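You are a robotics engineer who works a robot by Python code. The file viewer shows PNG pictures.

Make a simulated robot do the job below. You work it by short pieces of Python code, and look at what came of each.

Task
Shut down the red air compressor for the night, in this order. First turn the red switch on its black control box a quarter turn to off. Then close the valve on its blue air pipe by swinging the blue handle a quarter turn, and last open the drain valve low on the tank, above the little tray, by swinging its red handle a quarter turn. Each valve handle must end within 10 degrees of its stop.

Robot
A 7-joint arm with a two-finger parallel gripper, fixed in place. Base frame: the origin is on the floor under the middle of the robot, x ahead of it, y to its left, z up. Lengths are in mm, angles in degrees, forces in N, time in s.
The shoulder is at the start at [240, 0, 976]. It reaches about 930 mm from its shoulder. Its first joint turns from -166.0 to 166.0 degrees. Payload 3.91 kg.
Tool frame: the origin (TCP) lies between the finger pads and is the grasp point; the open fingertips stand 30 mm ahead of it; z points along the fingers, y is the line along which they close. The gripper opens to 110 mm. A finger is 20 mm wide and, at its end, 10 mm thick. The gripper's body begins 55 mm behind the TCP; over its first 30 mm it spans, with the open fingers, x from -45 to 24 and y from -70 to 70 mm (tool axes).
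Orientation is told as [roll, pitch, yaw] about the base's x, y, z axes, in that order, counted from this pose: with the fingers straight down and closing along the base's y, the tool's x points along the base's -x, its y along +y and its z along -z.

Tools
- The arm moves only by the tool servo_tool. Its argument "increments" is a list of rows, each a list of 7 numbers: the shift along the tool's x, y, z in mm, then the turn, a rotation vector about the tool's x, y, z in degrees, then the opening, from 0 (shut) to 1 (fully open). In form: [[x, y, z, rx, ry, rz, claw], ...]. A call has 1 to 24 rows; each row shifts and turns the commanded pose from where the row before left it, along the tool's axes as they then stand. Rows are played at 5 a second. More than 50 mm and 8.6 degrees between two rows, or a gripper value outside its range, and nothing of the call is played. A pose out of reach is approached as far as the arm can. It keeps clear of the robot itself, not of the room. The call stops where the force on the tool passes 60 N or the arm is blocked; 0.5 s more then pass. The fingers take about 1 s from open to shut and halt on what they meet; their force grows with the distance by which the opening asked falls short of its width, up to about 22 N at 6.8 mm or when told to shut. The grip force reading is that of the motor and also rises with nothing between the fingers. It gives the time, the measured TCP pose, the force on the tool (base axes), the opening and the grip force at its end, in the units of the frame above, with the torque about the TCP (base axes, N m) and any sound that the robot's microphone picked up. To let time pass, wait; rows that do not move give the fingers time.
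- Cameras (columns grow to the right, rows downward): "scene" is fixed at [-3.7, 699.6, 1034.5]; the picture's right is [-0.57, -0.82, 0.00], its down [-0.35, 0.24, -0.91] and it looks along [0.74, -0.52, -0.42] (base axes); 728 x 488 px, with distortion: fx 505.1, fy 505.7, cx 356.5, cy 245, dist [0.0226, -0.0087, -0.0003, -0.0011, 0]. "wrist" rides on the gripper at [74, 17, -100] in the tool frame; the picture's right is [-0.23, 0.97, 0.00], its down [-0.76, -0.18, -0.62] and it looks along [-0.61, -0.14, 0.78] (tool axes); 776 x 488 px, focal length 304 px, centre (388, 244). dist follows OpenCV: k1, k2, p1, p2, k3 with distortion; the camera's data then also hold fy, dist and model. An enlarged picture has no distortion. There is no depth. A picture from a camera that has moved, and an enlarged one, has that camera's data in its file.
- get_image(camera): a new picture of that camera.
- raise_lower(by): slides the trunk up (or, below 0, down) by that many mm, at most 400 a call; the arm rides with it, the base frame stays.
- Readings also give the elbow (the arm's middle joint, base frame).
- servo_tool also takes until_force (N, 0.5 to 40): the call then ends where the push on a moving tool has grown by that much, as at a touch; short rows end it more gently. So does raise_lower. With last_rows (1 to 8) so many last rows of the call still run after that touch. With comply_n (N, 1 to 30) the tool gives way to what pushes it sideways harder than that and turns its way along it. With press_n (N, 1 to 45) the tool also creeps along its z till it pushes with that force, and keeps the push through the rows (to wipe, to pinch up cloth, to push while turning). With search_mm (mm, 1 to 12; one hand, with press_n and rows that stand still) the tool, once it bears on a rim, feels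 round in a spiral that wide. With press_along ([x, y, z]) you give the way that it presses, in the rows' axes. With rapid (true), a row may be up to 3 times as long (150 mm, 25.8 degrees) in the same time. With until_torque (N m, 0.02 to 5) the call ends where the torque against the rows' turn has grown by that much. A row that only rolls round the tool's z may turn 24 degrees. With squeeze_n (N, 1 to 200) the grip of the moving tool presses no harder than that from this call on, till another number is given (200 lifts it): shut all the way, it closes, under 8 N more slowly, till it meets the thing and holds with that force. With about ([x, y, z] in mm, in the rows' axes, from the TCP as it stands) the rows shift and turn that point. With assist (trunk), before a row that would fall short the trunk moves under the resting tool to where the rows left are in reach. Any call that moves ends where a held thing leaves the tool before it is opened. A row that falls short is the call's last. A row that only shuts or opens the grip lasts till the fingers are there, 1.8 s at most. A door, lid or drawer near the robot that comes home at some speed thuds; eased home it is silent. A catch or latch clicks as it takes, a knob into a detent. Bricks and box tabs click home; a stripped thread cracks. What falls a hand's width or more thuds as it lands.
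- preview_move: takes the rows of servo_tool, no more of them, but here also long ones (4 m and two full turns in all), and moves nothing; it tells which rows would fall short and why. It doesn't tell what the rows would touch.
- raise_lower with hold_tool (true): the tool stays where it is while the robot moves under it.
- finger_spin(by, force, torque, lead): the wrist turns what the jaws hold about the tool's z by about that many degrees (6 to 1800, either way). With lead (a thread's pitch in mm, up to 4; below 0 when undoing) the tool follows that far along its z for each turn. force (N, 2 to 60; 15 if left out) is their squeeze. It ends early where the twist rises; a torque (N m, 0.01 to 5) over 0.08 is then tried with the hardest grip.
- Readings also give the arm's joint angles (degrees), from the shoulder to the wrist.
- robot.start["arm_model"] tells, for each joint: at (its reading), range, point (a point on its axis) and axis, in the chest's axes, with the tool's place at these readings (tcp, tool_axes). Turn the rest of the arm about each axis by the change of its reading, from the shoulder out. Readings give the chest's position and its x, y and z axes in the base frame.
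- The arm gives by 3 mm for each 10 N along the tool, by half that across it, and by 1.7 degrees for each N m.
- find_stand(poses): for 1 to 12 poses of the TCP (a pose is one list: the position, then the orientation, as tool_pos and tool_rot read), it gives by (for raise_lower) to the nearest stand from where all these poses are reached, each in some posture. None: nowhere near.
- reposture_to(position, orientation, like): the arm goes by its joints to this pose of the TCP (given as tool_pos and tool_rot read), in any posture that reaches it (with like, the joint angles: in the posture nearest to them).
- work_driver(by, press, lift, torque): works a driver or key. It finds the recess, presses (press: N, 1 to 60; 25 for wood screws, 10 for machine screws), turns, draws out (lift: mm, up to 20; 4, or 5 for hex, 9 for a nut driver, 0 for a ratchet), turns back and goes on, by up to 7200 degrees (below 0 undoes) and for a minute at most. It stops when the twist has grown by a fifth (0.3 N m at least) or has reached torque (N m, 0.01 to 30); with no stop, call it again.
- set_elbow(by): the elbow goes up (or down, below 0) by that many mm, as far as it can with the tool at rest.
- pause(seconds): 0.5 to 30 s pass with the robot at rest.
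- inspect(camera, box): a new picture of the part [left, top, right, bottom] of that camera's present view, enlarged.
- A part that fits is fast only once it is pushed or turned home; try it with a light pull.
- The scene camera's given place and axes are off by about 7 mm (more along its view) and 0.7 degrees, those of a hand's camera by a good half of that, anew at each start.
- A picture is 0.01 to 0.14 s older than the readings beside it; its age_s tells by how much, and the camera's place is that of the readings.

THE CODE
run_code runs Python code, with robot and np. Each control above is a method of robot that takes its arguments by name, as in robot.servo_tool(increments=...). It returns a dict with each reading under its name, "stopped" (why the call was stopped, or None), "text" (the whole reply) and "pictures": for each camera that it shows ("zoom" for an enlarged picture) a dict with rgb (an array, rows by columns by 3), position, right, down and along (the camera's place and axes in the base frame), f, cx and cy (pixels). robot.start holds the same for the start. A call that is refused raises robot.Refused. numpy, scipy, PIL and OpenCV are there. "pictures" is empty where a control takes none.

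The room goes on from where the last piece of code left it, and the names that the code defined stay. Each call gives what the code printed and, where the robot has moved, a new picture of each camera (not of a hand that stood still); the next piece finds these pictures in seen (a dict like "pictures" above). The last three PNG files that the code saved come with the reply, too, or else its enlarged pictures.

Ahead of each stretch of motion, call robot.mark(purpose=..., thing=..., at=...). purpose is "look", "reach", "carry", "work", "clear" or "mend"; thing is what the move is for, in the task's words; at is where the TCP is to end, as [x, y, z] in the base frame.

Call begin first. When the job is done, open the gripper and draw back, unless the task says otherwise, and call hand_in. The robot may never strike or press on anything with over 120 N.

Request:
begin()

```text
The code runs in /workdir/runs/start0.
time: 0.0
tool_pos: [662.1, -75.7, 852.1]
tool_rot: [-0.1, 0.1, 0.0]
force: [0.4, -0.5, -0.3]
moment: [0.03, 0.01, -0.02]
opening: 109.8
grip_force: 0.1
joint angles: [69.8, 99.6, -83.3, 117.0, -78.4, 91.5, -132.2]
elbow: [397.4, -320.9, 1036.8]
trunk travel left (down, up): [-491.0, 191.0]
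chest position: [139.8, 0.1, 976.0]
chest axes: [[1.0, 0.0, 0.0], [0.0, 1.0, 0.0], [0.0, 0.0, 1.0]]
at 0 s; pictures: scene, wrist
```

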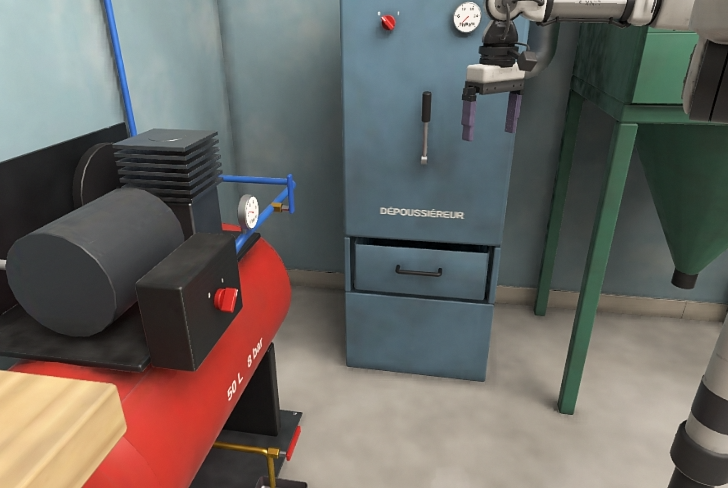

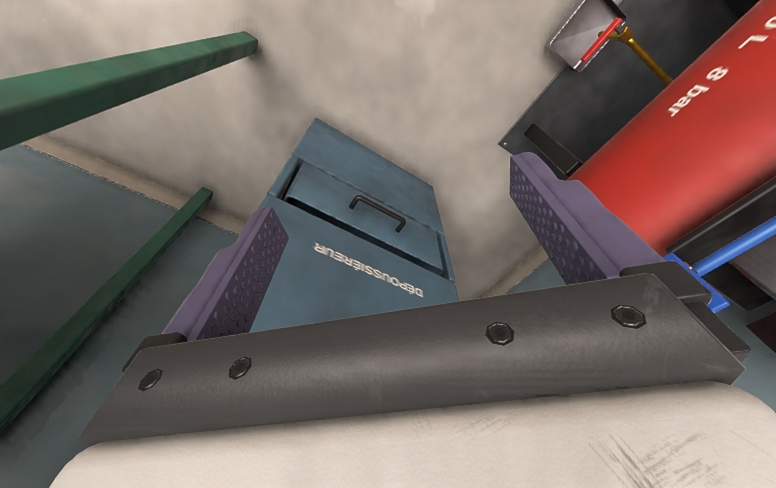

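```python
print(robot.start.keys())
print(robot.start['arm_model'])
for k,v in robot.start['pictures'].items():
    print(k,{a:b for a,b in v.items() if a!='rgb'})
z1=robot.inspect(camera='scene',box=[170,250,290,340])
z2=robot.inspect(camera='scene',box=[200,150,330,260])
z3=robot.inspect(camera='scene',box=[200,400,330,488])
print(z1['text'])
```

```text
dict_keys(['stopped', 'text', 'time', 'tool_pos', 'tool_rot', 'force', 'moment', 'opening', 'grip_force', 'joint angles', 'elbow', 'trunk travel left (down, up)', 'chest position', 'chest axes', 'pictures', 'arm_model'])
{'at': [69.84, 99.59, -83.28, 116.96, -78.41, 91.53, -132.17], 'range': [[-164.0, 164.0], [-66.0, 124.0], [-147.0, 147.0], [2.0, 147.0], [-164.0, 164.0], [-115.0, 115.0], [-172.0, 172.0]], 'point': [[100.0, 0.0, 100.0], [100.0, 0.0, 0.0], [136.7, -100.0, 18.0], [255.0, -320.5, 64.1], [357.8, -258.5, 74.3], [522.0, -77.0, 81.0], [522.0, -77.0, 11.0]], 'axis': [[0.0, 0.0, -1.0], [-0.9387, -0.3447, 0.0], [0.3399, -0.9256, 0.1666], [-0.1669, 0.115, 0.9792], [0.6709, 0.7411, 0.0273], [-0.7413, 0.6711, -0.0001], [0.0005, 0.0004, -1.0]], 'slides': [False, False, False, False, False, False, False], 'tcp': [522.1, -77.0, -124.0], 'tool_axes': [[-1.0, -0.0003, -0.0005], [-0.0003, 1.0, 0.0004], [0.0005, 0.0004, -1.0]]}
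scene {'position': array([  -3.7,  699.6, 1034.5]), 'right': array([-0.5708, -0.8211,  0.    ]), 'down': array([-0.3468,  0.2411, -0.9064]), 'along': array([ 0.7442, -0.5174, -0.4224]), 'f': 505.1, 'cx': 356.5, 'cy': 245.0, 'fy': 505.7, 'dist': array([ 0.0226, -0.0087, -0.0003, -0.0011,  0.    ]), 'model': 'radial', 'age_s': 0.037}
wrist {'position': array([588.5, -59.6, 952.9]), 'right': array([2.266e-01, 9.740e-01, 4.000e-04]), 'down': array([ 0.7616, -0.1774,  0.6233]), 'along': array([ 0.6071, -0.1409, -0.782 ]), 'f': 304.0, 'cx': 388.0, 'cy': 244.0, 'age_s': 0.049}
5.41 times; it has an f, cx and cy of its own
at 2 s; pictures: 002_zoom.png, 003_zoom.png, 004_zoom.png
```

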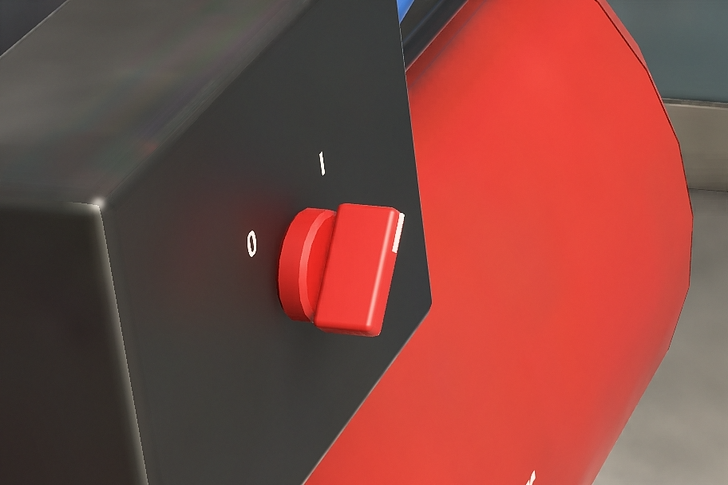

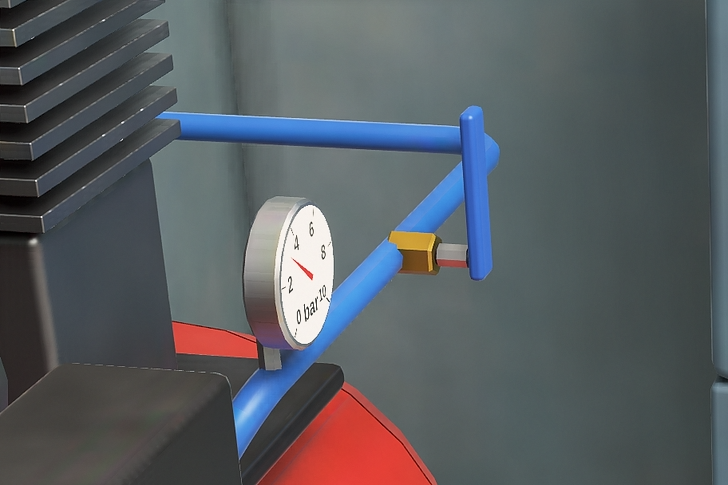

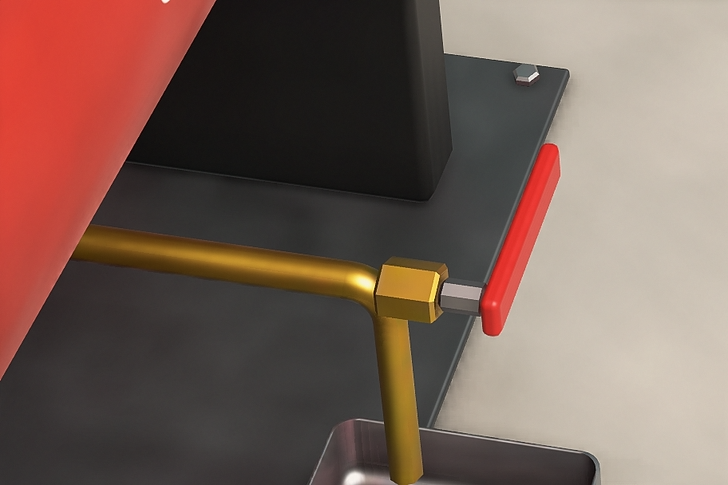

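```python
z4=robot.inspect(camera='wrist',box=[530,0,700,110])
z5=robot.inspect(camera='wrist',box=[626,200,776,330])
z6=robot.inspect(camera='scene',box=[0,100,364,488])
```

```text
at 4 s; pictures: 005_zoom.png, 006_zoom.png, 007_zoom.png
```

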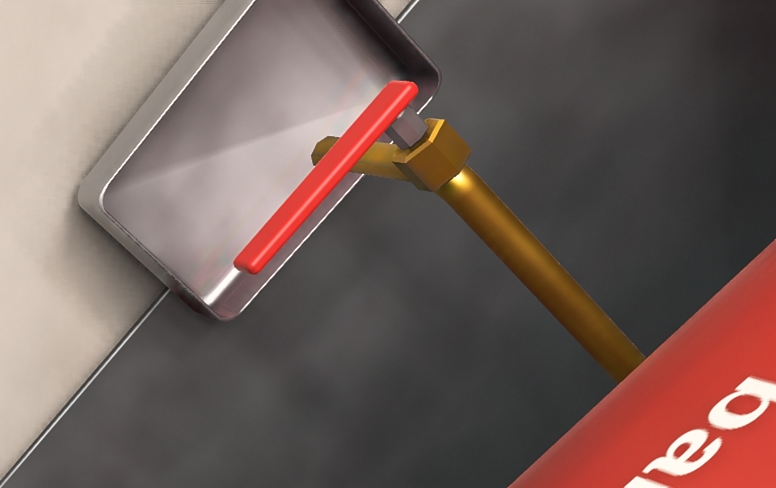

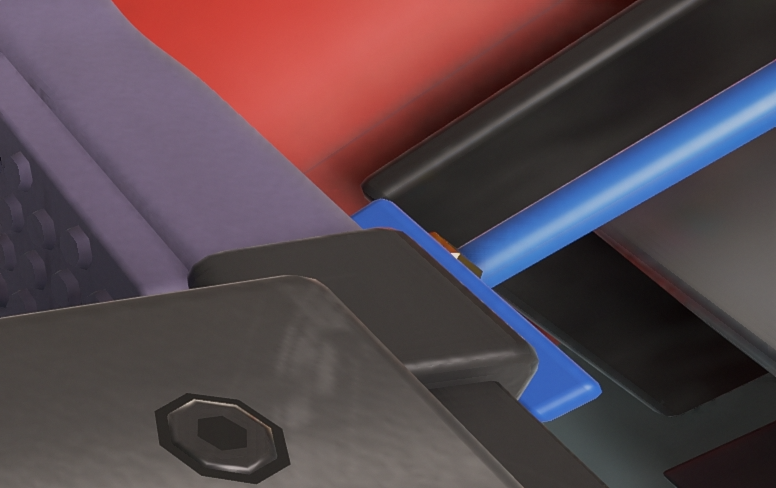

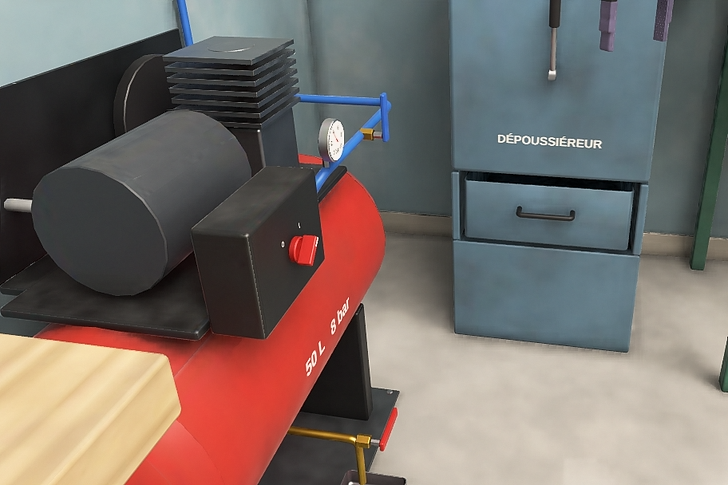

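```python
from scipy.spatial.transform import Rotation as Rot
np.set_printoptions(precision=3,suppress=True)
def P(z): 
    p=z['pictures']; return p[list(p.keys())[0]]
def ray(c,u,v):
    x=(u-c['cx'])/c['f']; y=(v-c['cy'])/c.get('fy',c['f'])
    if 'dist' in c and c['dist'] is not None:
        import cv2
        K=np.array([[c['f'],0,c['cx']],[0,c['fy'],c['cy']],[0,0,1]])
        x,y=cv2.undistortPoints(np.array([[[u,v]]],float),K,np.array(c['dist']))[0,0]
    d=x*np.array(c['right'])+y*np.array(c['down'])+np.array(c['along'])
    return np.array(c['position'],float),d/np.linalg.norm(d)
def tri(*rs):
    A=np.zeros((3,3));b=np.zeros(3)
    for o,d in rs:
        M=np.eye(3)-np.outer(d,d);A+=M;b+=M@o
    p=np.linalg.solve(A,b)
    return p,[round(float(np.linalg.norm(np.cross(p-o,d))),1) for o,d in rs]
def proj(c,p):
    q=np.array(p)-c['position']
    z=q@c['along']
    return np.array([c['cx']+c['f']*(q@c['right'])/z,c['cy']+c.get('fy',c['f'])*(q@c['down'])/z])
def hit(r,p0,n):
    o,d=r; n=np.array(n,float); return o+d*((np.array(p0)-o)@n)/(d@n)
Z1,Z2,Z3,Z4,Z5,Z6=map(P,(z1,z2,z3,z4,z5,z6))
print('red tip',tri(ray(Z3,551,150),ray(Z4,247,268)))
print('red root',tri(ray(Z3,491,308),ray(Z4,408,86)))
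print('red stem',tri(ray(Z3,462,297),ray(Z4,406,128)))
print('red body',tri(ray(Z3,411,290),ray(Z4,433,155)))
print('blue tip',tri(ray(Z2,472,110),ray(Z5,570,405)))
print('blue bottom',tri(ray(Z2,480,279),ray(Z5,380,200)))
# heading from horizontal lines
def hd(c,a,b,z=0):
    p=hit(ray(c,*a),[0,0,z],[0,0,1]);q=hit(ray(c,*b),[0,0,z],[0,0,1]);d=q-p
    return np.degrees(np.arctan2(d[1],d[0])),p,q
print(hd(Z3,(432,425),(569,71)))
print(hd(Z4,(415,0),(0,484)))
print(hd(Z1,(305,484),(432,303),600))
print(hd(Z6,(248,236),(314,169),750))
print(hd(Z6,(248,236),(192,230),750))
print(hd(Z6,(264,339),(210,332),620))
print(hd(Z2,(180,126),(460,139),700))
```

```text
red tip (array([773.725, 322.393, 194.823]), [7.5, 7.5])
red root (array([714.603, 380.478, 196.826]), [7.3, 7.3])
red stem (array([731.178, 385.391, 191.727]), [8.4, 8.4])
red body (array([745.064, 399.794, 192.04 ]), [8.4, 8.4])
blue tip (array([920.304, 232.696, 728.65 ]), [10.1, 10.1])
blue bottom (array([915.402, 237.217, 644.167]), [9.7, 9.7])
(np.float64(-45.1518531937576), array([830.679, 354.187,   0.   ]), array([985.844, 198.197,   0.   ]))
(np.float64(-44.965017614970826), array([714.546, 496.818,   0.   ]), array([924.465, 287.155,   0.   ]))
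(np.float64(-44.43882639187606), array([608.4  , 516.375, 600.   ]), array([674.635, 451.425, 600.   ]))
(np.float64(-44.992011785172565), array([514.784, 578.433, 750.   ]), array([621.398, 471.848, 750.   ]))
(np.float64(43.84464631609649), array([514.784, 578.433, 750.   ]), array([554.853, 616.918, 750.   ]))
(np.float64(44.477506975829286), array([534.821, 574.974, 620.   ]), array([577.335, 616.72 , 620.   ]))
(np.float64(-133.2008274856347), array([1031.996,  332.477,  700.   ]), array([934.588, 228.75 , 700.   ]))
at 4 s; pictures: none, as the robot has not moved
```

```python
S=robot.start['pictures']['scene']; W0=robot.start['pictures']['wrist']
A=np.array([1,1,0])/2**.5; Rr=np.array([1,-1,0])/2**.5; U=np.array([0,0,1.])
def arz(p): return np.array([p@A,p@Rr,p[2]])
def B(a,r,z): return a*A+r*Rr+z*U
R0=np.diag([-1.,1,-1])
def rpy2R(e): return Rot.from_euler('xyz',e,degrees=True).as_matrix()@R0
def R2rpy(R): return Rot.from_matrix(R@R0.T).as_euler('xyz',degrees=True)
z7=robot.inspect(camera='scene',box=[440,60,560,150]);Z7=P(z7)
p0=np.array(robot.start['tool_pos']);Rs=rpy2R(robot.start['tool_rot'])
for y in(55,65,-55,-65):
    for x in (-10,10): print(x,y,proj(Z7,p0+Rs@[x,y,30]))
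print('green foot',hit(ray(S,566,413),[0,0,0],U),hit(ray(W0,255,42),[0,0,0],U))
print('green foot2',hit(ray(S,540,315),[0,0,0],U),hit(ray(W0,210,192),[0,0,0],U))
print('cab',hit(ray(S,485,381),[0,0,0],U),hit(ray(W0,317,118),[0,0,0],U))
print('cab',hit(ray(S,347,367),[0,0,0],U),hit(ray(W0,433,186),[0,0,0],U))
for z in (700,800,900):print('bench',hit(ray(S,116,386),[0,0,z],U))
for a in (760,780,800,820): print('knob front',arz(hit(ray(Z1,390,272),a*A,A)))
print(robot.start['text'])
```

```text
-10 55 [171.877 386.812]
10 55 [213.867 397.114]
-10 65 [151.625 390.441]
10 65 [193.525 400.857]
-10 -55 [381.135 349.316]
10 -55 [423.851 358.482]
-10 -65 [399.011 346.112]
10 -65 [441.771 355.185]
green foot [ 560.115 -413.24     0.   ] [ 590.013 -417.351    0.   ]
green foot2 [ 920.654 -777.369    0.   ] [ 957.444 -789.519    0.   ]
cab [ 782.893 -328.039    0.   ] [ 806.947 -329.646    0.   ]
cab [1080.019  -17.042    0.   ] [1112.452  -20.332    0.   ]
bench [452.184 668.514 700.   ]
bench [315.896 677.807 800.   ]
bench [179.608 687.1   900.   ]
knob front [760.     57.387 674.631]
knob front [780.     98.794 647.768]
knob front [800.    140.201 620.904]
knob front [820.    181.608 594.041]
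time: 0.0
tool_pos: [662.1, -75.7, 852.1]
tool_rot: [-0.1, 0.1, 0.0]
force: [0.4, -0.5, -0.3]
moment: [0.03, 0.01, -0.02]
opening: 109.8
grip_force: 0.1
joint angles: [69.8, 99.6, -83.3, 117.0, -78.4, 91.5, -132.2]
elbow: [397.4, -320.9, 1036.8]
trunk travel left (down, up): [-491.0, 191.0]
chest position: [139.8, 0.1, 976.0]
chest axes: [[1.0, 0.0, 0.0], [0.0, 1.0, 0.0], [0.0, 0.0, 1.0]]
at 6 s; pictures: 008_zoom.png
```

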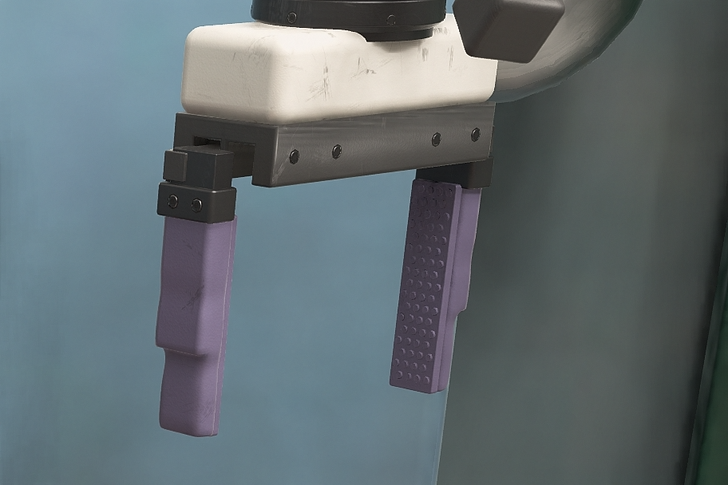

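```python
from scipy.optimize import least_squares
def corr(c,x):
    d=dict(c);R=Rot.from_rotvec(np.radians(x[3:6])).as_matrix()
    d['position']=np.array(c['position'])+x[:3]
    for k in('right','down','along'): d[k]=R@np.array(c[k])
    return d
def corrw(c,x,Rt):
    return corr(c,np.r_[Rt@x[:3],Rt@x[3:6]])
fing=[((-10,65,30),(160,428)),((10,65,30),(202,437)),((-10,-55,30),(389,385)),((10,-55,30),(432,394))]
pairs=[((Z3,551,150),(Z4,247,268)),((Z3,462,297),(Z4,406,128)),((Z3,411,290),(Z4,433,155)),((Z2,472,110),(Z5,570,405)),((S,485,381),(W0,317,118)),((S,347,367),(W0,433,186))]
def res(x):
    r=list(x[:3]/5)+list(x[3:6]/.5)+list(x[6:9]/3)+list(x[9:]/.3)
    for q,uv in fing: r+=list((proj(corr(Z7,x),p0+Rs@q)-uv)/4)
    for i,(s,w) in enumerate(pairs):
        o1,d1=ray(corr(s[0],x),*s[1:]);o2,d2=ray(corrw(w[0],x[6:],Rs),*w[1:])
        n=np.cross(d1,d2);n/=np.linalg.norm(n);r.append((o2-o1)@n/(2 if i<4 else 5))
    return np.array(r)
sol=least_squares(res,np.zeros(12));X=sol.x;print(X,sol.fun)
for s,w in pairs:
    p,e=tri(ray(corr(s[0],X),*s[1:]),ray(corrw(w[0],X[6:],Rs),*w[1:]));print(p,arz(p),e)
for a in (760,780,800,820): print('knob front',arz(hit(ray(corr(Z1,X),390,272),a*A,A)))
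AM=robot.start['arm_model']
q0=np.array(AM['at']);PT=np.array(AM['point']);AX=np.array(AM['axis']);RG=np.array(AM['range'])
def fk(q,cz=976.):
    R=np.eye(3);t=np.zeros(3);pts=[]
    for i in range(7):
        pts.append(R@PT[i]+t)
        Ri=Rot.from_rotvec(AX[i]/np.linalg.norm(AX[i])*np.radians(q[i]-q0[i])).as_matrix()
        t=R@(PT[i]-Ri@PT[i])+t;R=R@Ri
    c=np.array([139.8,0.1,cz])
    return R@AM['tcp']+t+c,R@np.array(AM['tool_axes']).T,np.array(pts)+c
def ik(p,R,qi,cz=976.,w=0.02):
    def f(q):
        a,b,_=fk(q,cz)
        return np.r_[a-p,np.degrees(Rot.from_matrix(b@R.T).as_rotvec())*5,(q-qi)*w]
    s=least_squares(f,np.clip(qi,RG[:,0]+1,RG[:,1]-1),bounds=(RG[:,0],RG[:,1]))
    return s.x,np.linalg.norm(s.fun[:6])
def Rface(phi):
    # tool z along A; phi: direction of tool x, clockwise from up as seen from the front
    x=np.cos(np.radians(phi))*U+np.sin(np.radians(phi))*Rr
    return np.c_[x,np.cross(A,x),A]
rng=np.random.default_rng(0)
for name,pp,phis in(('sw',B(780,120,640),(180,90,0,-90)),('blue',B(795,483,690),(0,90,180,270))):
    for phi in phis:
        q,e=ik(pp,Rface(phi),q0);print(name,phi,q.round(),round(e,1),fk(q)[2][3].round())
```

```text
[-0.133 -0.228  3.097 -0.154 -0.626  0.174  0.668 -0.25   2.166  0.095
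  0.137  0.085] [-0.027 -0.046  0.619 -0.307 -1.253  0.348  0.223 -0.083  0.722  0.317
  0.456  0.284  0.046 -0.143  0.01   0.198  0.066  0.049 -0.01   0.074
 -0.905  0.277  0.136  0.776  0.618  0.014]
[775.221 319.237 206.381] [773.899 322.43  206.381] [0.9, 0.9]
[733.399 381.815 202.153] [788.575 248.608 202.153] [0.3, 0.3]
[747.223 396.194 202.313] [808.518 248.215 202.313] [0.1, 0.1]
[922.023 232.221 734.429] [816.174 487.764 734.429] [0.8, 0.8]
[ 798.672 -328.082   14.128] [332.757 796.735  14.128] [1.5, 1.5]
[1103.577  -23.389    7.412] [763.808 796.885   7.412] [0.0, 0.0]
knob front [760.     52.861 689.217]
knob front [780.     93.885 663.236]
knob front [800.    134.91  637.255]
knob front [820.    175.935 611.274]
sw 180 [  30.   17.  -86.   96. -164.    8. -172.] 78.0 [351. -23. 632.]
sw 90 [ -35.  100. -147.  100. -164.   85. -124.] 107.2 [ 525.  220. 1010.]
sw 0 [  24.   11.  -85.   97.  -55.  -20. -115.] 0.0 [322.   3. 624.]
sw -90 [  52.  -19.  -87.   97. -136.   13. -153.] 0.0 [195. 114. 636.]
blue 0 [ 38.  43. -80.  80. -44.   7. -93.] 0.0 [ 460. -126.  718.]
blue 90 [  26.   94. -117.   82. -164.    8. -172.] 157.8 [ 577. -132.  984.]
blue 180 [  39.   52.  -91.   80. -135.   -7. -172.] 0.0 [ 484. -150.  756.]
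blue 270 [  34.   36.  -67.   80.  -76.   14. -161.] 0.0 [441. -97. 691.]
at 6 s; pictures: none, as the robot has not moved
```

```python
from scipy.spatial.transform import Slerp
cur={'p':p0.copy(),'R':Rs.copy(),'q':q0.copy(),'cz':976.}
def upd(r):
    cur['p']=np.array(r['tool_pos']);cur['R']=rpy2R(r['tool_rot']);cur['q']=np.array(r['joint angles']);cur['cz']=r['chest position'][2]
    print(r['text']);print('arz',arz(cur['p']),'toolz',arz(cur['R'][:,2]),'toolx',arz(cur['R'][:,0]))
    return r
def rows_from(poses,p=None,R=None):
    p=cur['p'] if p is None else p;R=cur['R'] if R is None else R
    rows=[]
    for pp,RR,c in poses:
        rows.append([float(v) for v in np.r_[R.T@(pp-p),np.degrees(Rot.from_matrix(R.T@RR).as_rotvec()),c]])
        p,R=pp,RR
    return rows
def chk(rows):
    a=np.array(rows);print(len(rows),'max step',np.linalg.norm(a[:,:3],axis=1).max().round(1),np.linalg.norm(a[:,3:6],axis=1).max().round(2))
pre=B(675,112,650)
rv=Rot.from_matrix(Rs.T@Rface(0)).as_rotvec();print(np.degrees(rv),np.degrees(np.linalg.norm(rv)))
qpre,e=ik(pre,Rface(0),q0);print(qpre,e)
for s in np.linspace(0,1,9):
    p,R,pts=fk(q0+(qpre-q0)*s);print(arz(p).round(),R[:,2].round(2),R[:,0].round(2),pts[3].round())
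for sg in (0,1):
    v=rv if sg==0 else rv*(1-2*np.pi/np.linalg.norm(rv))
    q=q0.copy();poses=[]
    for s in np.linspace(0,1,25)[1:]:
        pp=p0+(pre-p0)*s;RR=Rs@Rot.from_rotvec(v*s).as_matrix();poses.append((pp,RR,1-.5*s))
        q,e=ik(pp,RR,q)
        if round(s*24)%4==0:print(sg,q.round(),round(e,1),fk(q)[2][3].round(),RR[:,2].round(2))
    rows=rows_from(poses);chk(rows)
    pv=robot.preview_move(increments=rows);print(pv)
```

```text
[-100.982   41.828  100.733] 148.64011834349787
[  69.872   20.975 -138.759  114.878  -60.522  -29.093 -107.791] 0.018132902947742304
[414. 522. 852.] [ 0.  0. -1.] [-1. -0. -0.] [ 395. -320. 1040.]
[457. 484. 780.] [-0.01  0.33 -0.94] [-0.99  0.09  0.05] [ 397. -326.  974.]
[503. 435. 728.] [ 0.    0.62 -0.79] [-0.97  0.19  0.15] [ 395. -320.  909.]
[547. 382. 694.] [ 0.06  0.82 -0.57] [-0.91  0.28  0.31] [ 388. -303.  845.]
[587. 330. 673.] [ 0.16  0.93 -0.34] [-0.8   0.32  0.5 ] [ 376. -276.  787.]
[621. 278. 661.] [ 0.3   0.94 -0.14] [-0.65  0.31  0.69] [ 361. -240.  734.]
[647. 227. 653.] [ 0.45  0.89 -0.01] [-0.46  0.24  0.86] [ 342. -196.  690.]
[666. 172. 649.] [0.59 0.8  0.03] [-0.23  0.13  0.96] [ 321. -145.  655.]
[675. 112. 650.] [0.71 0.71 0.  ] [-0. -0.  1.] [297. -90. 630.]
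0 [  67.   92.  -85.  119.  -72.   82. -112.] 0.0 [ 410. -319.  989.] [-0.08  0.3  -0.95]
0 [ 68.  82. -90. 124. -73.  67. -93.] 0.0 [ 409. -316.  925.] [-0.05  0.58 -0.81]
0 [ 69.  71. -99. 130. -85.  49. -73.] 0.0 [ 396. -301.  851.] [ 0.06  0.79 -0.61]
0 [  72.   51. -111.  132. -115.   36.  -47.] 0.0 [ 355. -249.  740.] [ 0.25  0.89 -0.38]
0 [  91.   27. -137.  128. -148.   27.  -29.] 0.0 [ 261. -139.  643.] [ 0.48  0.86 -0.16]
0 [  95.   14. -147.  112. -164.    9.   -8.] 59.3 [253. -63. 620.] [ 0.71  0.71 -0.  ]
24 max step 21.9 6.19
{'stopped': None, 'text': 'would fall short: row 22, 23, 24 (row 22: joint 3, 5 at its end (1 is at the shoulder); short by 16.0 mm and 4.0 degrees; another posture of the arm reaches the last pose; with assist the robot looks for a place from which the rows are in reach)', 'would fall short': 'row 22, 23, 24 (row 22: joint 3, 5 at its end (1 is at the shoulder); short by 16.0 mm and 4.0 degrees; another posture of the arm reaches the last pose; with assist the robot looks for a place from which the rows are in reach)', 'pictures': {}}
1 [  53.  107.  -93.  131.  -98.   94. -127.] 0.0 [ 474. -255. 1080.] [ 0.25 -0.36 -0.9 ]
1 [  27.  110. -111.  136. -116.  106. -123.] 0.0 [ 560. -127. 1086.] [ 0.57 -0.51 -0.64]
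1 [  -3.  109. -133.  133. -127.  115. -125.] 0.0 [ 586.   42. 1073.] [ 0.86 -0.41 -0.31]
1 [ -22.  107. -147.  127. -138.  115. -143.] 30.1 [ 558.  152. 1056.] [ 1.   -0.09 -0.04]
1 [ -26.  100. -147.  122. -162.  115. -172.] 65.2 [ 556.  173. 1010.] [0.94 0.34 0.08]
1 [ -41.  101. -147.  124. -155.  115. -172.] 203.1 [ 497.  251. 1016.] [ 0.71  0.71 -0.  ]
24 max step 21.9 8.81
{'stopped': None, 'text': 'would fall short: row 15, 16, 17, 18, 19, 20, 21, 22, 23, 24 (row 15: joint 3, 6 at its end (1 is at the shoulder); short by 16.0 mm and 6.0 degrees; another posture of the arm reaches the last pose; with assist the robot looks for a place from which the rows are in reach)', 'would fall short': 'row 15, 16, 17, 18, 19, 20, 21, 22, 23, 24 (row 15: joint 3, 6 at its end (1 is at the shoulder); short by 16.0 mm and 6.0 degrees; another posture of the arm reaches the last pose; with assist the robot looks for a place from which the rows are in reach)', 'pictures': {}}
at 8 s; pictures: scene, wrist
```

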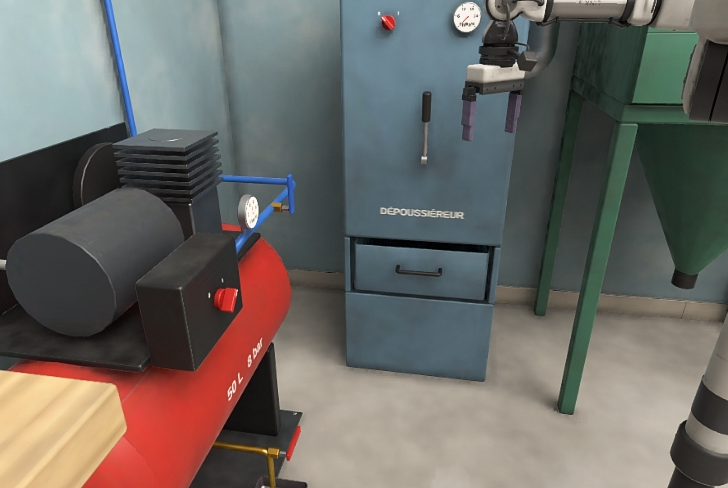

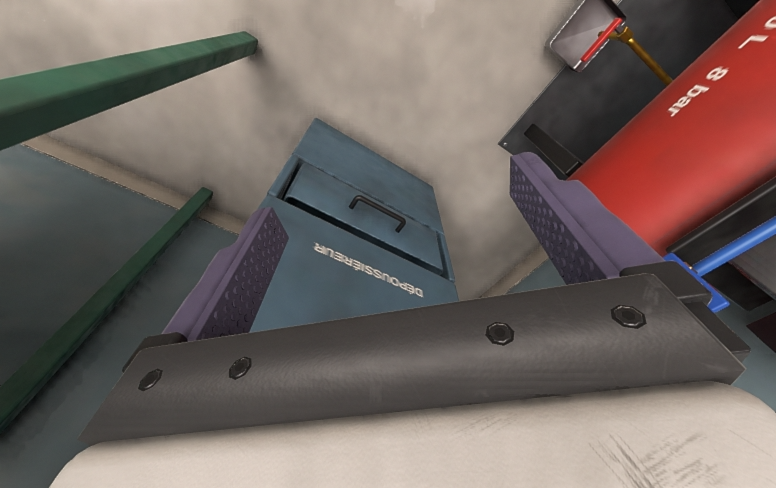

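```python
def line(pa,Ra,pb,Rb,n,ca=1,cb=1):
    v=Rot.from_matrix(Ra.T@Rb).as_rotvec()
    return [(pa+(pb-pa)*s,Ra@Rot.from_rotvec(v*s).as_matrix(),ca+(cb-ca)*s) for s in np.linspace(0,1,n+1)[1:]]
def sim(poses,q,cz):
    em=0;mm=999
    for pp,RR,_ in poses:
        q,e=ik(pp,RR,q,cz);em=max(em,e);mm=min(mm,np.min(np.minimum(q-RG[:,0],RG[:,1]-q)))
    return q,em,mm
for dz in (-200,-300,-400):
  for seq in ('B','A'):
    cz=976+dz;q=q0.copy();p=p0+[0,0,dz];R=Rs
    o=0 if seq=='B' else 180
    print('dz',dz,seq)
    for nm,pp,phi in (('pre',B(675,112,650),0),('sw',B(775,112,650),0),('sw2',B(775,112,650),-90),('back',B(720,112,650),-90),('preb',B(720,487,705),0),('b',B(795,487,705),0),('b2',B(795,537,655),90),('bb',B(690,537,655),90)):
        RR=Rface(phi+o);q,em,mm=sim(line(p,R,pp,RR,12),q,cz);p,R=pp,RR
        print('  ',nm,q.round(),round(em,1),round(mm),fk(q,cz)[2][3].round())
```

```text
dz -200 B
   pre [ 103.    1. -147.  136. -164.   45.  -11.] 58.7 0 [264.  18. 416.]
   sw [  62.  -58.  -88.  120. -164.   45.  -71.] 0.0 0 [129. 286. 584.]
   sw2 [  62.  -58.  -88.  120. -164.   45. -161.] 0.0 0 [129. 286. 584.]
   back [  54.  -57.  -82.  129. -163.   48. -160.] 0.0 0 [ 90. 262. 576.]
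   preb [ 123.  -66.  -97.  109. -158.   93.  -76.] 0.0 0 [447. 260. 633.]
   b [ 125.  -66. -102.   97. -159.   81.  -77.] 0.0 0 [456. 254. 636.]
   b2 [ 132.  -66.  -98.   87. -156.   81.    6.] 0.0 0 [487. 223. 634.]
   bb [ 130.  -62.  -94.  104. -153.   96.   10.] 0.0 0 [473. 221. 611.]
dz -200 A
   pre [ -33.  124. -147.  133. -164.  102.  -25.] 57.6 0 [493. 189. 953.]
   sw [ -32.  124. -147.  116. -164.   83.  -30.] 59.1 0 [497. 184. 953.]
   sw2 [ -32.  124. -147.  116. -164.   83. -120.] 56.2 0 [497. 183. 953.]
   back [ -30.  124. -144.  125. -164.   93. -119.] 59.1 0 [501. 176. 954.]
   preb [  52.   62.  -80.  109. -134.   18. -162.] 99.3 0 [ 465. -230.  611.]
   b [  39.   63.  -76.   97. -136.   17. -161.] 0.0 11 [ 514. -178.  622.]
   b2 [  34.   50.  -60.   87. -105.   23. -119.] 0.0 14 [ 494. -133.  556.]
   bb [  51.   41.  -64.  104. -105.   32. -119.] 0.0 43 [ 419. -172.  513.]
dz -300 B
   pre [-118.  124.  113.  141. -164.   65. -135.] 15.0 0 [123. 285. 866.]
   sw [-105.  124.  120.  123. -164.   58. -141.] 16.1 0 [190. 306. 863.]
   sw2 [-115.   72.   90.  122. -164.   52. -172.] 34.7 0 [128. 325. 562.]
   back [-122.   72.   93.  133. -164.   56. -172.] 34.6 0 [ 90. 310. 565.]
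   preb [ -22.   41.   24.  110. -139.   76.  -32.] 32.9 0 [488.  83. 426.]
   b [ -24.   47.   21.   98. -142.   68.  -35.] 0.0 22 [505. 103. 452.]
   b2 [ -34.   52.   46.   90. -144.   73.   35.] 0.0 20 [503. 148. 476.]
   bb [ -33.   46.   50.  107. -139.   86.   41.] 0.0 20 [483. 128. 440.]
dz -300 A
   pre [   7.  124. -103.  140. -164.   82.  -57.] 35.5 0 [544.  -2. 871.]
   sw [  -1.  124. -110.  122. -164.   70.  -57.] 38.5 0 [544.  40. 867.]
   sw2 [  -1.  124. -110.  122. -164.   70. -147.] 38.6 0 [544.  40. 867.]
   back [   4.  124. -106.  132. -164.   76. -148.] 38.5 0 [545.  15. 869.]
   preb [  47.   66.  -67.  110. -126.   30. -164.] 48.9 0 [ 493. -221.  542.]
   b [  35.   69.  -66.   98. -128.   27. -164.] 0.0 8 [ 537. -171.  561.]
   b2 [  26.   52.  -45.   90. -116.   36. -108.] 0.0 12 [ 520. -111.  476.]
   bb [  40.   44.  -46.  107. -114.   45. -108.] 0.0 40 [ 461. -151.  433.]
dz -400 B
   pre [ 19. 124. -87. 140.  18. -73. -66.] 0.1 0 [534. -63. 778.]
   sw [  9. 120. -95. 122.  14. -64. -68.] 0.0 1 [554. -15. 755.]
   sw2 [   9.  124.  -97.  122.   15.  -63. -154.] 0.0 0 [543. -11. 774.]
   back [  14.  124.  -92.  132.   16.  -69. -155.] 0.0 0 [538. -40. 777.]
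   preb [  52.   99.  -78.  107.   49.  -15. -128.] 0.0 4 [ 485. -258.  642.]
   b [  40.  100.  -81.   94.   49.  -14. -129.] 0.0 24 [ 532. -201.  646.]
   b2 [ 36.  78. -65.  89.  71. -24. -85.] 0.0 26 [ 546. -183.  517.]
   bb [ 51.  74. -65. 106.  73. -28. -84.] 0.0 41 [ 483. -254.  492.]
dz -400 A
   pre [  17.  107.  -82.  140. -164.   78.  -82.] 2.0 0 [577. -66. 689.]
   sw [   9.  124.  -97.  122. -164.   63.  -65.] 3.4 0 [542. -11. 774.]
   sw2 [   9.  124.  -97.  122. -164.   63. -155.] 3.4 0 [542. -11. 774.]
   back [  14.  124.  -92.  132. -164.   69. -155.] 3.1 0 [538. -40. 777.]
   preb [  45.   80.  -63.  107. -119.   32. -157.] 3.1 0 [ 514. -231.  532.]
   b [  35.   83.  -64.   94. -120.   29. -158.] 0.0 14 [ 553. -178.  548.]
   b2 [  26.   65.  -45.   89. -116.   39.  -97.] 0.0 18 [ 552. -126.  445.]
   bb [  39.   58.  -45.  106. -113.   47.  -95.] 0.0 41 [ 503. -181.  406.]
at 8 s; pictures: none, as the robot has not moved
```

```python
def ik3(p,R,qi,q3,cz=976.):
    def f(q):
        a,b,_=fk(q,cz)
        return np.r_[a-p,np.degrees(Rot.from_matrix(b@R.T).as_rotvec())*5,(q[2]-q3)*5]
    s=least_squares(f,qi)
    q=s.x.copy()
    if q[5]>0: q[4]+=180;q[5]*=-1;q[6]+=180
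    return (q+180)%360-180,np.linalg.norm(s.fun)
for cz in (1076,976,876):
  for nm,pp,phi in (('pre',B(675,112,650),0),('sw',B(775,112,650),0),('blue',B(795,487,705),0)):
    print(cz,nm)
    qi=np.array([70,20,-138,110,-60,-29,-107.])
    for q3 in (-140,-120,-100,-90,-80,-70,-60):
        q,e=ik3(pp,Rface(phi),qi,q3,cz);qi=q
        print('  ',q.round(),round(e,1),fk(q,cz)[2][3].round())
```

```text
1076 pre
   [  68.   20. -140.   98.  -91.  -28.  -75.] 0.0 [298. -81. 728.]
   [  34.   31. -124.   95.  -77.  -45.  -72.] 30.5 [397. -69. 758.]
   [  33.   12. -103.   82. -103.  -30.  -64.] 75.1 [312.  -5. 722.]
   [  32.    0.  -90.   79. -132.  -21.  -47.] 80.7 [259.  30. 716.]
   [  33.  -11.  -77.   82. -177.  -13.  -14.] 75.1 [205.  63. 722.]
   [ 33. -23. -65.  89. 118. -15.  40.] 57.5 [152.  96. 738.]
   [ 34. -31. -56.  95.  95. -23.  57.] 30.5 [115. 118. 758.]
1076 sw
   [  89.   -3. -140.   83. -131.   -8.  -51.] 0.0 [262.  45. 718.]
   [  71.   -4. -120.   83. -142.   -7.  -42.] 0.0 [254.  51. 718.]
   [  56.   -9. -100.   83.  171.   -6.    1.] 0.0 [235.  70. 721.]
   [ 53. -15. -90.  83. 123. -10.  42.] 0.0 [212.  96. 728.]
   [ 56. -26. -80.  83.  96. -20.  56.] 0.0 [183. 146. 750.]
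   [ 63. -39. -70.  83.  81. -34.  55.] 0.0 [169. 209. 789.]
   [ 71. -52. -60.  83.  70. -47.  50.] 0.0 [179. 266. 839.]
1076 blue
   [ 147.  -26. -140.   65.   77.  -48.   85.] 0.0 [405.  80. 764.]
   [ 137.  -32. -120.   65.   68.  -55.   82.] 0.0 [410. 116. 779.]
   [ 132.  -41. -100.   65.   55.  -64.   76.] 0.0 [425. 157. 808.]
   [131. -47. -90.  65.  47. -68.  72.] 0.0 [438. 176. 830.]
   [132. -54. -80.  65.  39. -73.  67.] 0.0 [455. 191. 857.]
   [134. -60. -70.  65.  29. -77.  61.] 0.0 [476. 199. 888.]
   [137. -67. -60.  65.  19. -80.  54.] 0.0 [499. 198. 920.]
976 pre
   [  72.   20. -140.  115.  -60.  -28. -109.] 0.0 [293. -88. 629.]
   [  34.   40. -122.  114.  -57.  -51.  -90.] 19.1 [434. -95. 686.]
   [  33.   21. -106.  108.  -51.  -38. -111.] 75.7 [359. -36. 637.]
   [  32.   -0.  -90.  104.  -45.  -23. -136.] 87.4 [258.  30. 616.]
   [ 33. -21. -74. 108.   6. -15. 153.] 75.7 [157.  94. 637.]
   [ 33. -33. -64. 112.  42. -21. 109.] 50.1 [106. 126. 665.]
   [ 34. -40. -58. 114.  56. -28.  91.] 19.1 [ 78. 145. 686.]
976 sw
   [  88.   -2. -140.   99.  -34.  -13. -148.] 0.0 [261.  40. 617.]
   [  69.   -3. -120.   99.  -31.  -12. -152.] 0.0 [256.  44. 617.]
   [  52.   -7. -100.   99.  -16.  -11. -170.] 0.0 [238.  58. 619.]
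   [ 48. -14. -90.  99.  18. -11. 148.] 0.0 [208.  89. 627.]
   [ 52. -30. -80.  99.  52. -21.  99.] 0.0 [161. 158. 660.]
   [ 60. -48. -70.  99.  56. -36.  76.] 0.0 [138. 240. 725.]
   [ 69. -64. -60.  99.  52. -51.  61.] 0.0 [154. 305. 801.]
976 blue
   [ 144.  -26. -140.   81.   63.  -50.  105.] 0.0 [402.  90. 666.]
   [ 133.  -33. -120.   81.   56.  -58.  100.] 0.0 [406. 135. 684.]
   [ 126.  -45. -100.   81.   46.  -68.   91.] 0.0 [420. 189. 725.]
   [125. -53. -90.  81.  38. -73.  85.] 0.0 [433. 215. 759.]
   [126. -62. -80.  81.  30. -78.  77.] 0.0 [452. 235. 801.]
   [129. -71. -70.  81.  20. -82.  68.] 0.0 [476. 242. 848.]
   [133. -80. -60.  81.  10. -85.  59.] 0.0 [500. 237. 894.]
876 pre
   [  78.   14. -140.  128.  -32.  -34. -143.] 0.0 [275. -56. 520.]
   [  49.   27. -120.  128.  -40.  -43. -123.] 0.0 [358. -89. 546.]
   [  34.   25. -104.  126.  -32.  -49. -130.] 44.0 [378. -50. 545.]
   [  33.   -0.  -90.  124.  -21.  -40. -163.] 56.1 [259.  30. 516.]
   [ 34. -25. -76. 126.   2. -33. 154.] 43.9 [140. 108. 545.]
   [ 34. -37. -68. 127.  23. -33. 125.] 18.8 [ 87. 143. 581.]
   [ 19. -27. -60. 128.  15. -27. 144.] 0.0 [113.  77. 546.]
876 sw
   [  89.   -6. -140.  112.  -13.  -27. -172.] 0.0 [262.  68. 521.]
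   [  72.   -9. -120.  112.   -8.  -26.  179.] 0.0 [245.  82. 524.]
   [  58.  -19. -100.  112.    5.  -26.  157.] 0.0 [206. 120. 537.]
   [ 56. -30. -90. 112.  20. -28. 132.] 0.0 [167. 168. 564.]
   [ 58. -47. -80. 112.  33. -36. 103.] 0.0 [131. 239. 627.]
   [ 64. -66. -70. 112.  37. -48.  79.] 0.0 [127. 306. 718.]
   [ 72. -82. -60. 112.  36. -58.  61.] 0.0 [158. 346. 808.]
876 blue
   [ 143.  -32. -140.   91.   51.  -57.  120.] 0.0 [423. 109. 583.]
   [ 131.  -40. -120.   91.   44.  -65.  112.] 0.0 [424. 163. 611.]
   [ 124.  -54. -100.   91.   34.  -75.   99.] 0.0 [435. 225. 670.]
   [123. -64. -90.  91.  26. -79.  91.] 0.0 [447. 251. 717.]
   [124. -74. -80.  91.  17. -83.  81.] 0.0 [463. 265. 773.]
   [127. -85. -70.  91.   8. -86.  70.] 0.0 [482. 265. 830.]
   [131. -94. -60.  91.  -2. -86.  60.] 0.0 [501. 250. 883.]
at 8 s; pictures: none, as the robot has not moved
```

```python
def ik2(p,R,qi,q2,cz=976.):
    def f(q):
        a,b,_=fk(q,cz)
        return np.r_[a-p,np.degrees(Rot.from_matrix(b@R.T).as_rotvec())*5,(q[1]-q2)*5]
    s=least_squares(f,qi)
    q=s.x.copy()
    if q[5]>0: q[4]+=180;q[5]*=-1;q[6]+=180
    return (q+180)%360-180,np.linalg.norm(s.fun)
for cz in (976,876,776):
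  for nm,pp,phi in (('pre',B(675,112,650),0),('sw',B(775,112,650),0),('blue',B(795,487,705),0)):
    print(cz,nm)
    qi=np.array([10,30,-90,110,-60,-29,-107.])
    for q2 in (15,30,45,60,75,90):
        q,e=ik2(pp,Rface(phi),qi,q2,cz);qi=q
        print('  ',q.round(),round(e,1),fk(q,cz)[2][3].round())
for cz in (700,600,500):
  for nm,pp,phi in (('red',B(755,298,202),90),('red2',B(755,248,252),0)):
    print(cz,nm)
    qi=np.array([10,30,-90,110,-60,-29,-107.])
    for q2 in (15,30,45,60,75):
        q,e=ik2(pp,Rface(phi),qi,q2,cz);qi=q
        print('  ',q.round(),round(e,1),fk(q,cz)[2][3].round())
```

```text
976 pre
   [ 104.   15. -164.  115.  -54.  -19. -124.] 0.0 [235. -61. 619.]
   [  50.   30. -129.  115.  -61.  -40.  -97.] 0.0 [ 364. -106.  653.]
   [  32.   45. -126.  115.  -58.  -56.  -85.] 0.0 [ 459. -101.  707.]
   [  17.   60. -129.  115.  -51.  -71.  -72.] 0.0 [535. -62. 777.]
   [   2.   75. -136.  115.  -41.  -86.  -58.] 0.0 [582.  11. 858.]
   [ -18.   90. -150.  115.  -24. -100.  -37.] 0.0 [577. 126. 945.]
976 sw
   [  25.   15.  -91.   99.  -55.  -25. -112.] 0.0 [339.  -8. 628.]
   [  21.   30. -100.   99.  -56.  -37.  -95.] 0.0 [415. -31. 661.]
   [  15.   45. -108.   99.  -53.  -50.  -82.] 0.0 [487. -32. 714.]
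   [   7.   60. -117.   99.  -46.  -62.  -69.] 0.0 [545.  -7. 782.]
   [  -3.   75. -129.   99.  -36.  -74.  -55.] 0.0 [580.  47. 862.]
   [ -19.   90. -145.   99.  -21.  -85.  -35.] 0.0 [573. 138. 947.]
976 blue
   [ -8.  19.   0.  85.  71. -38. 113.] 26.5 [389.  22. 647.]
   [-43.  30.  52.  81.  59. -55. 102.] 0.0 [404. 116. 675.]
   [-54.  45.  80.  81.  46. -68.  91.] 0.0 [420. 189. 726.]
   [-54.  60.  98.  81.  32. -77.  79.] 0.0 [448. 231. 792.]
   [-50.  75. 114.  81.  16. -83.  64.] 0.0 [487. 242. 869.]
   [-39.  90. 135.  81.  -4. -85.  46.] 0.0 [534. 209. 951.]
876 pre
   [  74.   15. -137.  128.  -33.  -35. -141.] 0.0 [282. -59. 522.]
   [  45.   30. -118.  128.  -41.  -46. -118.] 0.0 [379. -95. 556.]
   [  32.   45. -116.  128.  -43.  -57. -103.] 0.0 [ 463. -103.  610.]
   [  22.   60. -119.  128.  -41.  -69.  -89.] 0.0 [532. -87. 681.]
   [  13.   75. -124.  128.  -36.  -80.  -74.] 0.0 [581. -46. 764.]
   [   1.   90. -131.  128.  -28.  -90.  -58.] 0.0 [600.  20. 853.]
876 sw
   [  13.   15.  -75.  112.  -30.  -33. -139.] 0.0 [347.  10. 531.]
   [  18.   30.  -90.  112.  -36.  -42. -118.] 0.0 [422. -22. 564.]
   [  16.   45.  -99.  112.  -37.  -51. -102.] 0.0 [490. -36. 618.]
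   [  12.   60. -107.  112.  -35.  -60.  -87.] 0.0 [547. -30. 687.]
   [   6.   75. -115.  112.  -31.  -69.  -72.] 0.0 [585.  -2. 768.]
   [  -3.   90. -126.  112.  -24.  -77.  -56.] 0.0 [598.  49. 855.]
876 blue
   [ -9.  21.  -0.  96.  57. -42. 132.] 42.6 [402.  24. 554.]
   [ 17.  30. -34.  91.  63. -34. 140.] 0.0 [442. -41. 579.]
   [ 36.  45. -68.  91.  64. -17. 160.] 0.0 [ 471. -130.  631.]
   [  41.   60.  -86.   91.   18.   -5. -138.] 0.0 [ 500. -177.  698.]
   [  40.   75. -101.   91.  -62.  -14.  -43.] 0.0 [ 528. -194.  777.]
   [  35.   90. -116.   91.  -65.  -28.  -23.] 0.0 [ 554. -179.  861.]
776 pre
   [  34.   15.  -96.  137.  -21.  -52. -151.] 0.0 [334. -21. 427.]
   [  29.   30.  -98.  137.  -25.  -58. -134.] 0.0 [410. -56. 462.]
   [  25.   45. -101.  137.  -27.  -64. -118.] 0.0 [480. -76. 517.]
   [  21.   60. -104.  137.  -26.  -71. -103.] 0.0 [539. -80. 589.]
   [  17.   75. -109.  137.  -24.  -78.  -89.] 0.0 [580. -66. 672.]
   [  11.   90. -114.  137.  -20.  -84.  -74.] 0.0 [600. -35. 762.]
776 sw
   [ -24.   15.  -32.  120.  -15.  -45. -161.] 0.0 [343.  67. 436.]
   [   6.   30.  -71.  120.  -20.  -51. -137.] 0.0 [432.  14. 470.]
   [  11.   45.  -84.  120.  -22.  -56. -119.] 0.0 [499. -15. 524.]
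   [  11.   60.  -94.  120.  -22.  -62. -103.] 0.0 [551. -27. 594.]
   [   9.   75. -102.  120.  -20.  -67.  -87.] 0.0 [587. -22. 676.]
   [   5.   90. -110.  120.  -16.  -72.  -72.] 0.0 [601.   2. 764.]
776 blue
   [ -9.  26.  -0. 104.  48. -48. 145.] 70.9 [425.  29. 467.]
   [ -8.  32.  -0.  98.  49. -52. 145.] 14.9 [459.  31. 490.]
   [ 28.  45. -50.  97.  55. -33. 167.] 0.0 [ 492. -101.  537.]
   [  38.   60.  -72.   97.   48.  -19. -169.] 0.0 [ 511. -168.  605.]
   [  41.   75.  -87.   97.   11.  -11. -116.] 0.0 [ 526. -201.  685.]
   [  40.   90. -100.   97.  -42.  -16.  -49.] 0.0 [ 538. -204.  770.]
700 red
   [  33.   15.  -79.   67. -179.  -20.  104.] 0.0 [342. -26. 354.]
   [  33.   30. -102.   67. -125.  -27.   70.] 0.0 [404. -66. 385.]
   [  24.   45. -119.   67.  -93.  -42.   61.] 0.0 [474. -70. 433.]
   [   9.   60. -139.   67.  -66.  -61.   66.] 0.0 [538. -22. 497.]
   [-26.  74. 180.  69. -19. -85.  92.] 8.7 [541. 149. 566.]
700 red2
   [  47.   15.  -97.   81. -147.  -11.  -17.] 0.0 [326. -40. 351.]
   [  38.   30. -107.   81. -101.  -24.  -46.] 0.0 [395. -78. 383.]
   [  28.   45. -118.   81.  -82.  -40.  -47.] 0.0 [469. -85. 434.]
   [  14.   60. -132.   81.  -65.  -58.  -40.] 0.0 [537. -49. 500.]
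   [  -6.   75. -153.   81.  -42.  -77.  -24.] 0.0 [576.  54. 577.]
600 red
   [ 52.  15. -94.  88. 137.  -5. 148.] 0.0 [323. -50. 252.]
   [  46.   30. -104.   88.  -99.  -13.   39.] 0.0 [ 384. -101.  284.]
   [  38.   45. -114.   88.  -82.  -29.   39.] 0.0 [ 453. -124.  335.]
   [  27.   60. -125.   88.  -70.  -45.   46.] 0.0 [ 521. -113.  403.]
   [  12.   75. -140.   88.  -55.  -64.   57.] 0.0 [577. -51. 481.]
600 red2
   [  55.   15. -102.   99.  -16.   -7. -149.] 0.0 [318. -51. 250.]
   [  46.   30. -106.   99.  -61.  -18.  -90.] 0.0 [384. -99. 283.]
   [  37.   45. -113.   99.  -64.  -32.  -72.] 0.0 [ 455. -121.  336.]
   [  27.   60. -121.   99.  -59.  -47.  -60.] 0.0 [ 522. -112.  404.]
   [  15.   75. -133.   99.  -51.  -62.  -47.] 0.0 [576. -64. 484.]
500 red
   [  52.   15.  -90.  104.   31.  -14. -105.] 0.0 [325. -52. 152.]
   [ 49.  30. -99. 104. -25. -13. -36.] 0.0 [ 381. -110.  185.]
   [  43.   45. -107.  104.  -51.  -23.    4.] 0.0 [ 443. -146.  238.]
   [  36.   60. -115.  104.  -56.  -36.   24.] 0.0 [ 504. -154.  307.]
   [  27.   75. -125.  104.  -53.  -50.   38.] 0.0 [ 558. -130.  387.]
500 red2
   [  46.   15.  -90.  112.    5.  -22. -169.] 0.0 [330. -43. 152.]
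   [  44.   30.  -98.  112.  -21.  -24. -131.] 0.0 [391. -97. 186.]
   [  39.   45. -104.  112.  -36.  -32. -102.] 0.0 [ 454. -131.  239.]
   [  33.   60. -111.  112.  -42.  -42.  -81.] 0.0 [ 513. -140.  309.]
   [  26.   75. -119.  112.  -42.  -53.  -65.] 0.0 [ 563. -121.  390.]
at 8 s; pictures: none, as the robot has not moved
```

```python
qpre,e=ik2(pre,Rface(0),np.array([17,60,-129,115,-51,-71,-72.]),63);print(qpre,e)
for s in np.linspace(0,1,13):
    p,R,pts=fk(q0+(qpre-q0)*s);d=(pre-p0)/np.linalg.norm(pre-p0)
    print(arz(p).round(),arz(R[:,2]).round(2),arz(pts[5]).round(),arz(pts[3]).round(),np.linalg.norm(np.cross(p-p0,d)).round())
print(R2rpy(Rface(0)),rpy2R(R2rpy(Rface(0)))-Rface(0))
```

```text
[  14.334   63.    -130.235  114.885  -49.486  -74.41   -69.894] 3.9007079907666194e-13
[414. 522. 852.] [ 0.  0. -1.] [ 414.  522. 1057.] [  53.  506. 1040.] 1.0
[480. 481. 821.] [ 0.19 -0.14 -0.97] [ 441.  510. 1020.] [  79.  517. 1019.] 33.0
[539. 433. 800.] [ 0.35 -0.29 -0.89] [467. 491. 983.] [107. 525. 997.] 58.0
[591. 382. 788.] [ 0.49 -0.42 -0.77] [491. 467. 945.] [136. 530. 976.] 77.0
[633. 333. 781.] [ 0.6  -0.51 -0.62] [511. 438. 908.] [165. 531. 954.] 93.0
[668. 287. 777.] [ 0.68 -0.57 -0.45] [528. 404. 870.] [193. 528. 933.] 106.0
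[694. 247. 773.] [ 0.76 -0.58 -0.3 ] [539. 366. 834.] [221. 522. 912.] 115.0
[712. 213. 765.] [ 0.82 -0.55 -0.16] [544. 325. 799.] [248. 512. 891.] 118.0
[723. 184. 752.] [ 0.88 -0.48 -0.06] [543. 282. 765.] [274. 499. 870.] 113.0
[725. 160. 734.] [ 0.93 -0.38  0.01] [535. 238. 733.] [297. 484. 850.] 99.0
[718. 141. 709.] [ 0.97 -0.26  0.03] [520. 194. 703.] [318. 465. 830.] 75.0
[702. 125. 681.] [ 0.99 -0.13  0.03] [498. 152. 675.] [336. 445. 811.] 42.0
[675. 112. 650.] [ 1. -0. -0.] [470. 112. 650.] [351. 423. 792.] 0.0
solution.py:74: UserWarning: Gimbal lock detected. Setting third angle to zero since it is not possible to uniquely determine all angles.
[135.  90.   0.] [[-0.  0.  0.]
 [ 0.  0.  0.]
 [ 0.  0.  0.]]
at 8 s; pictures: none, as the robot has not moved
```

```python
import warnings;warnings.filterwarnings('ignore')
pre=B(660,108,657)
qpre,e=ik2(pre,Rface(0),qpre,63);print(qpre,e)
robot.mark(purpose='reach',thing='red switch on the control box',at=[float(v) for v in pre])
r=upd(robot.reposture_to(position=[float(v) for v in pre],orientation=[0,-90,45] if False else [135,90,0],like=[float(v) for v in qpre]))
```

```text
[  15.288   63.    -131.276  117.793  -49.849  -76.105  -71.479] 1.0591129679173095e-10
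time: 12.6
tool_pos: [544.0, 389.6, 657.8]
tool_rot: [-158.6, 89.7, 66.7]
force: [-0.9, -0.8, 0.2]
moment: [0.02, 0.0, 0.03]
opening: 109.8
grip_force: 0.1
joint angles: [15.8, 62.6, -131.2, 117.7, -50.5, -75.4, -71.5]
elbow: [543.8, -60.1, 788.7]
trunk travel left (down, up): [-491.0, 191.0]
chest position: [139.6, -0.6, 975.9]
chest axes: [[1.0, 0.0, -0.0001], [0.0, 1.0, 0.0], [0.0001, 0.0, 1.0]]
arz [660.155 109.177 657.8  ] toolz [ 1.    -0.005  0.005] toolx [-0.005  0.002  1.   ]
at 13 s; pictures: scene, wrist
```

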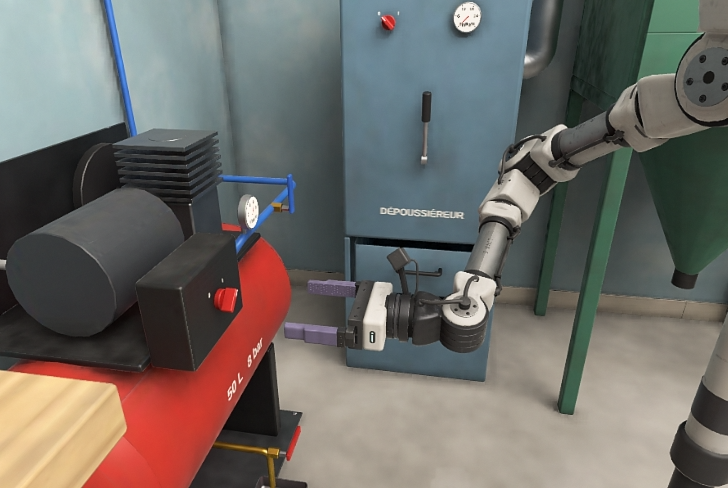

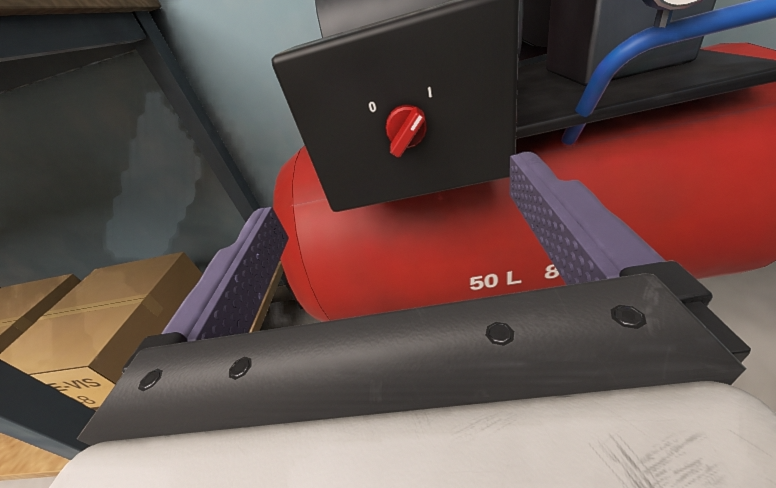

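```python
W1=seen['wrist'];R1=cur['R'].copy();p1=cur['p'].copy()
Z8=P(robot.inspect(camera='wrist',box=[340,75,470,170]))
Z9=P(robot.inspect(camera='scene',box=[265,265,385,355]))
Z10=P(robot.inspect(camera='wrist',box=[240,0,580,220]))
for y in(55,65,-55,-65):
    for x in (-10,10): print(x,y,proj(corr(Z9,X),p1+R1@[x,y,30]))
```

```text
-10 55 [273.853 141.94 ]
10 55 [271.178  80.616]
-10 65 [282.792 125.196]
10 65 [280.24   64.396]
-10 -55 [160.124 354.971]
10 -55 [155.681 287.318]
-10 -65 [148.144 377.411]
10 -65 [143.494 309.128]
at 15 s; pictures: 014_zoom.png, 015_zoom.png, 016_zoom.png
```

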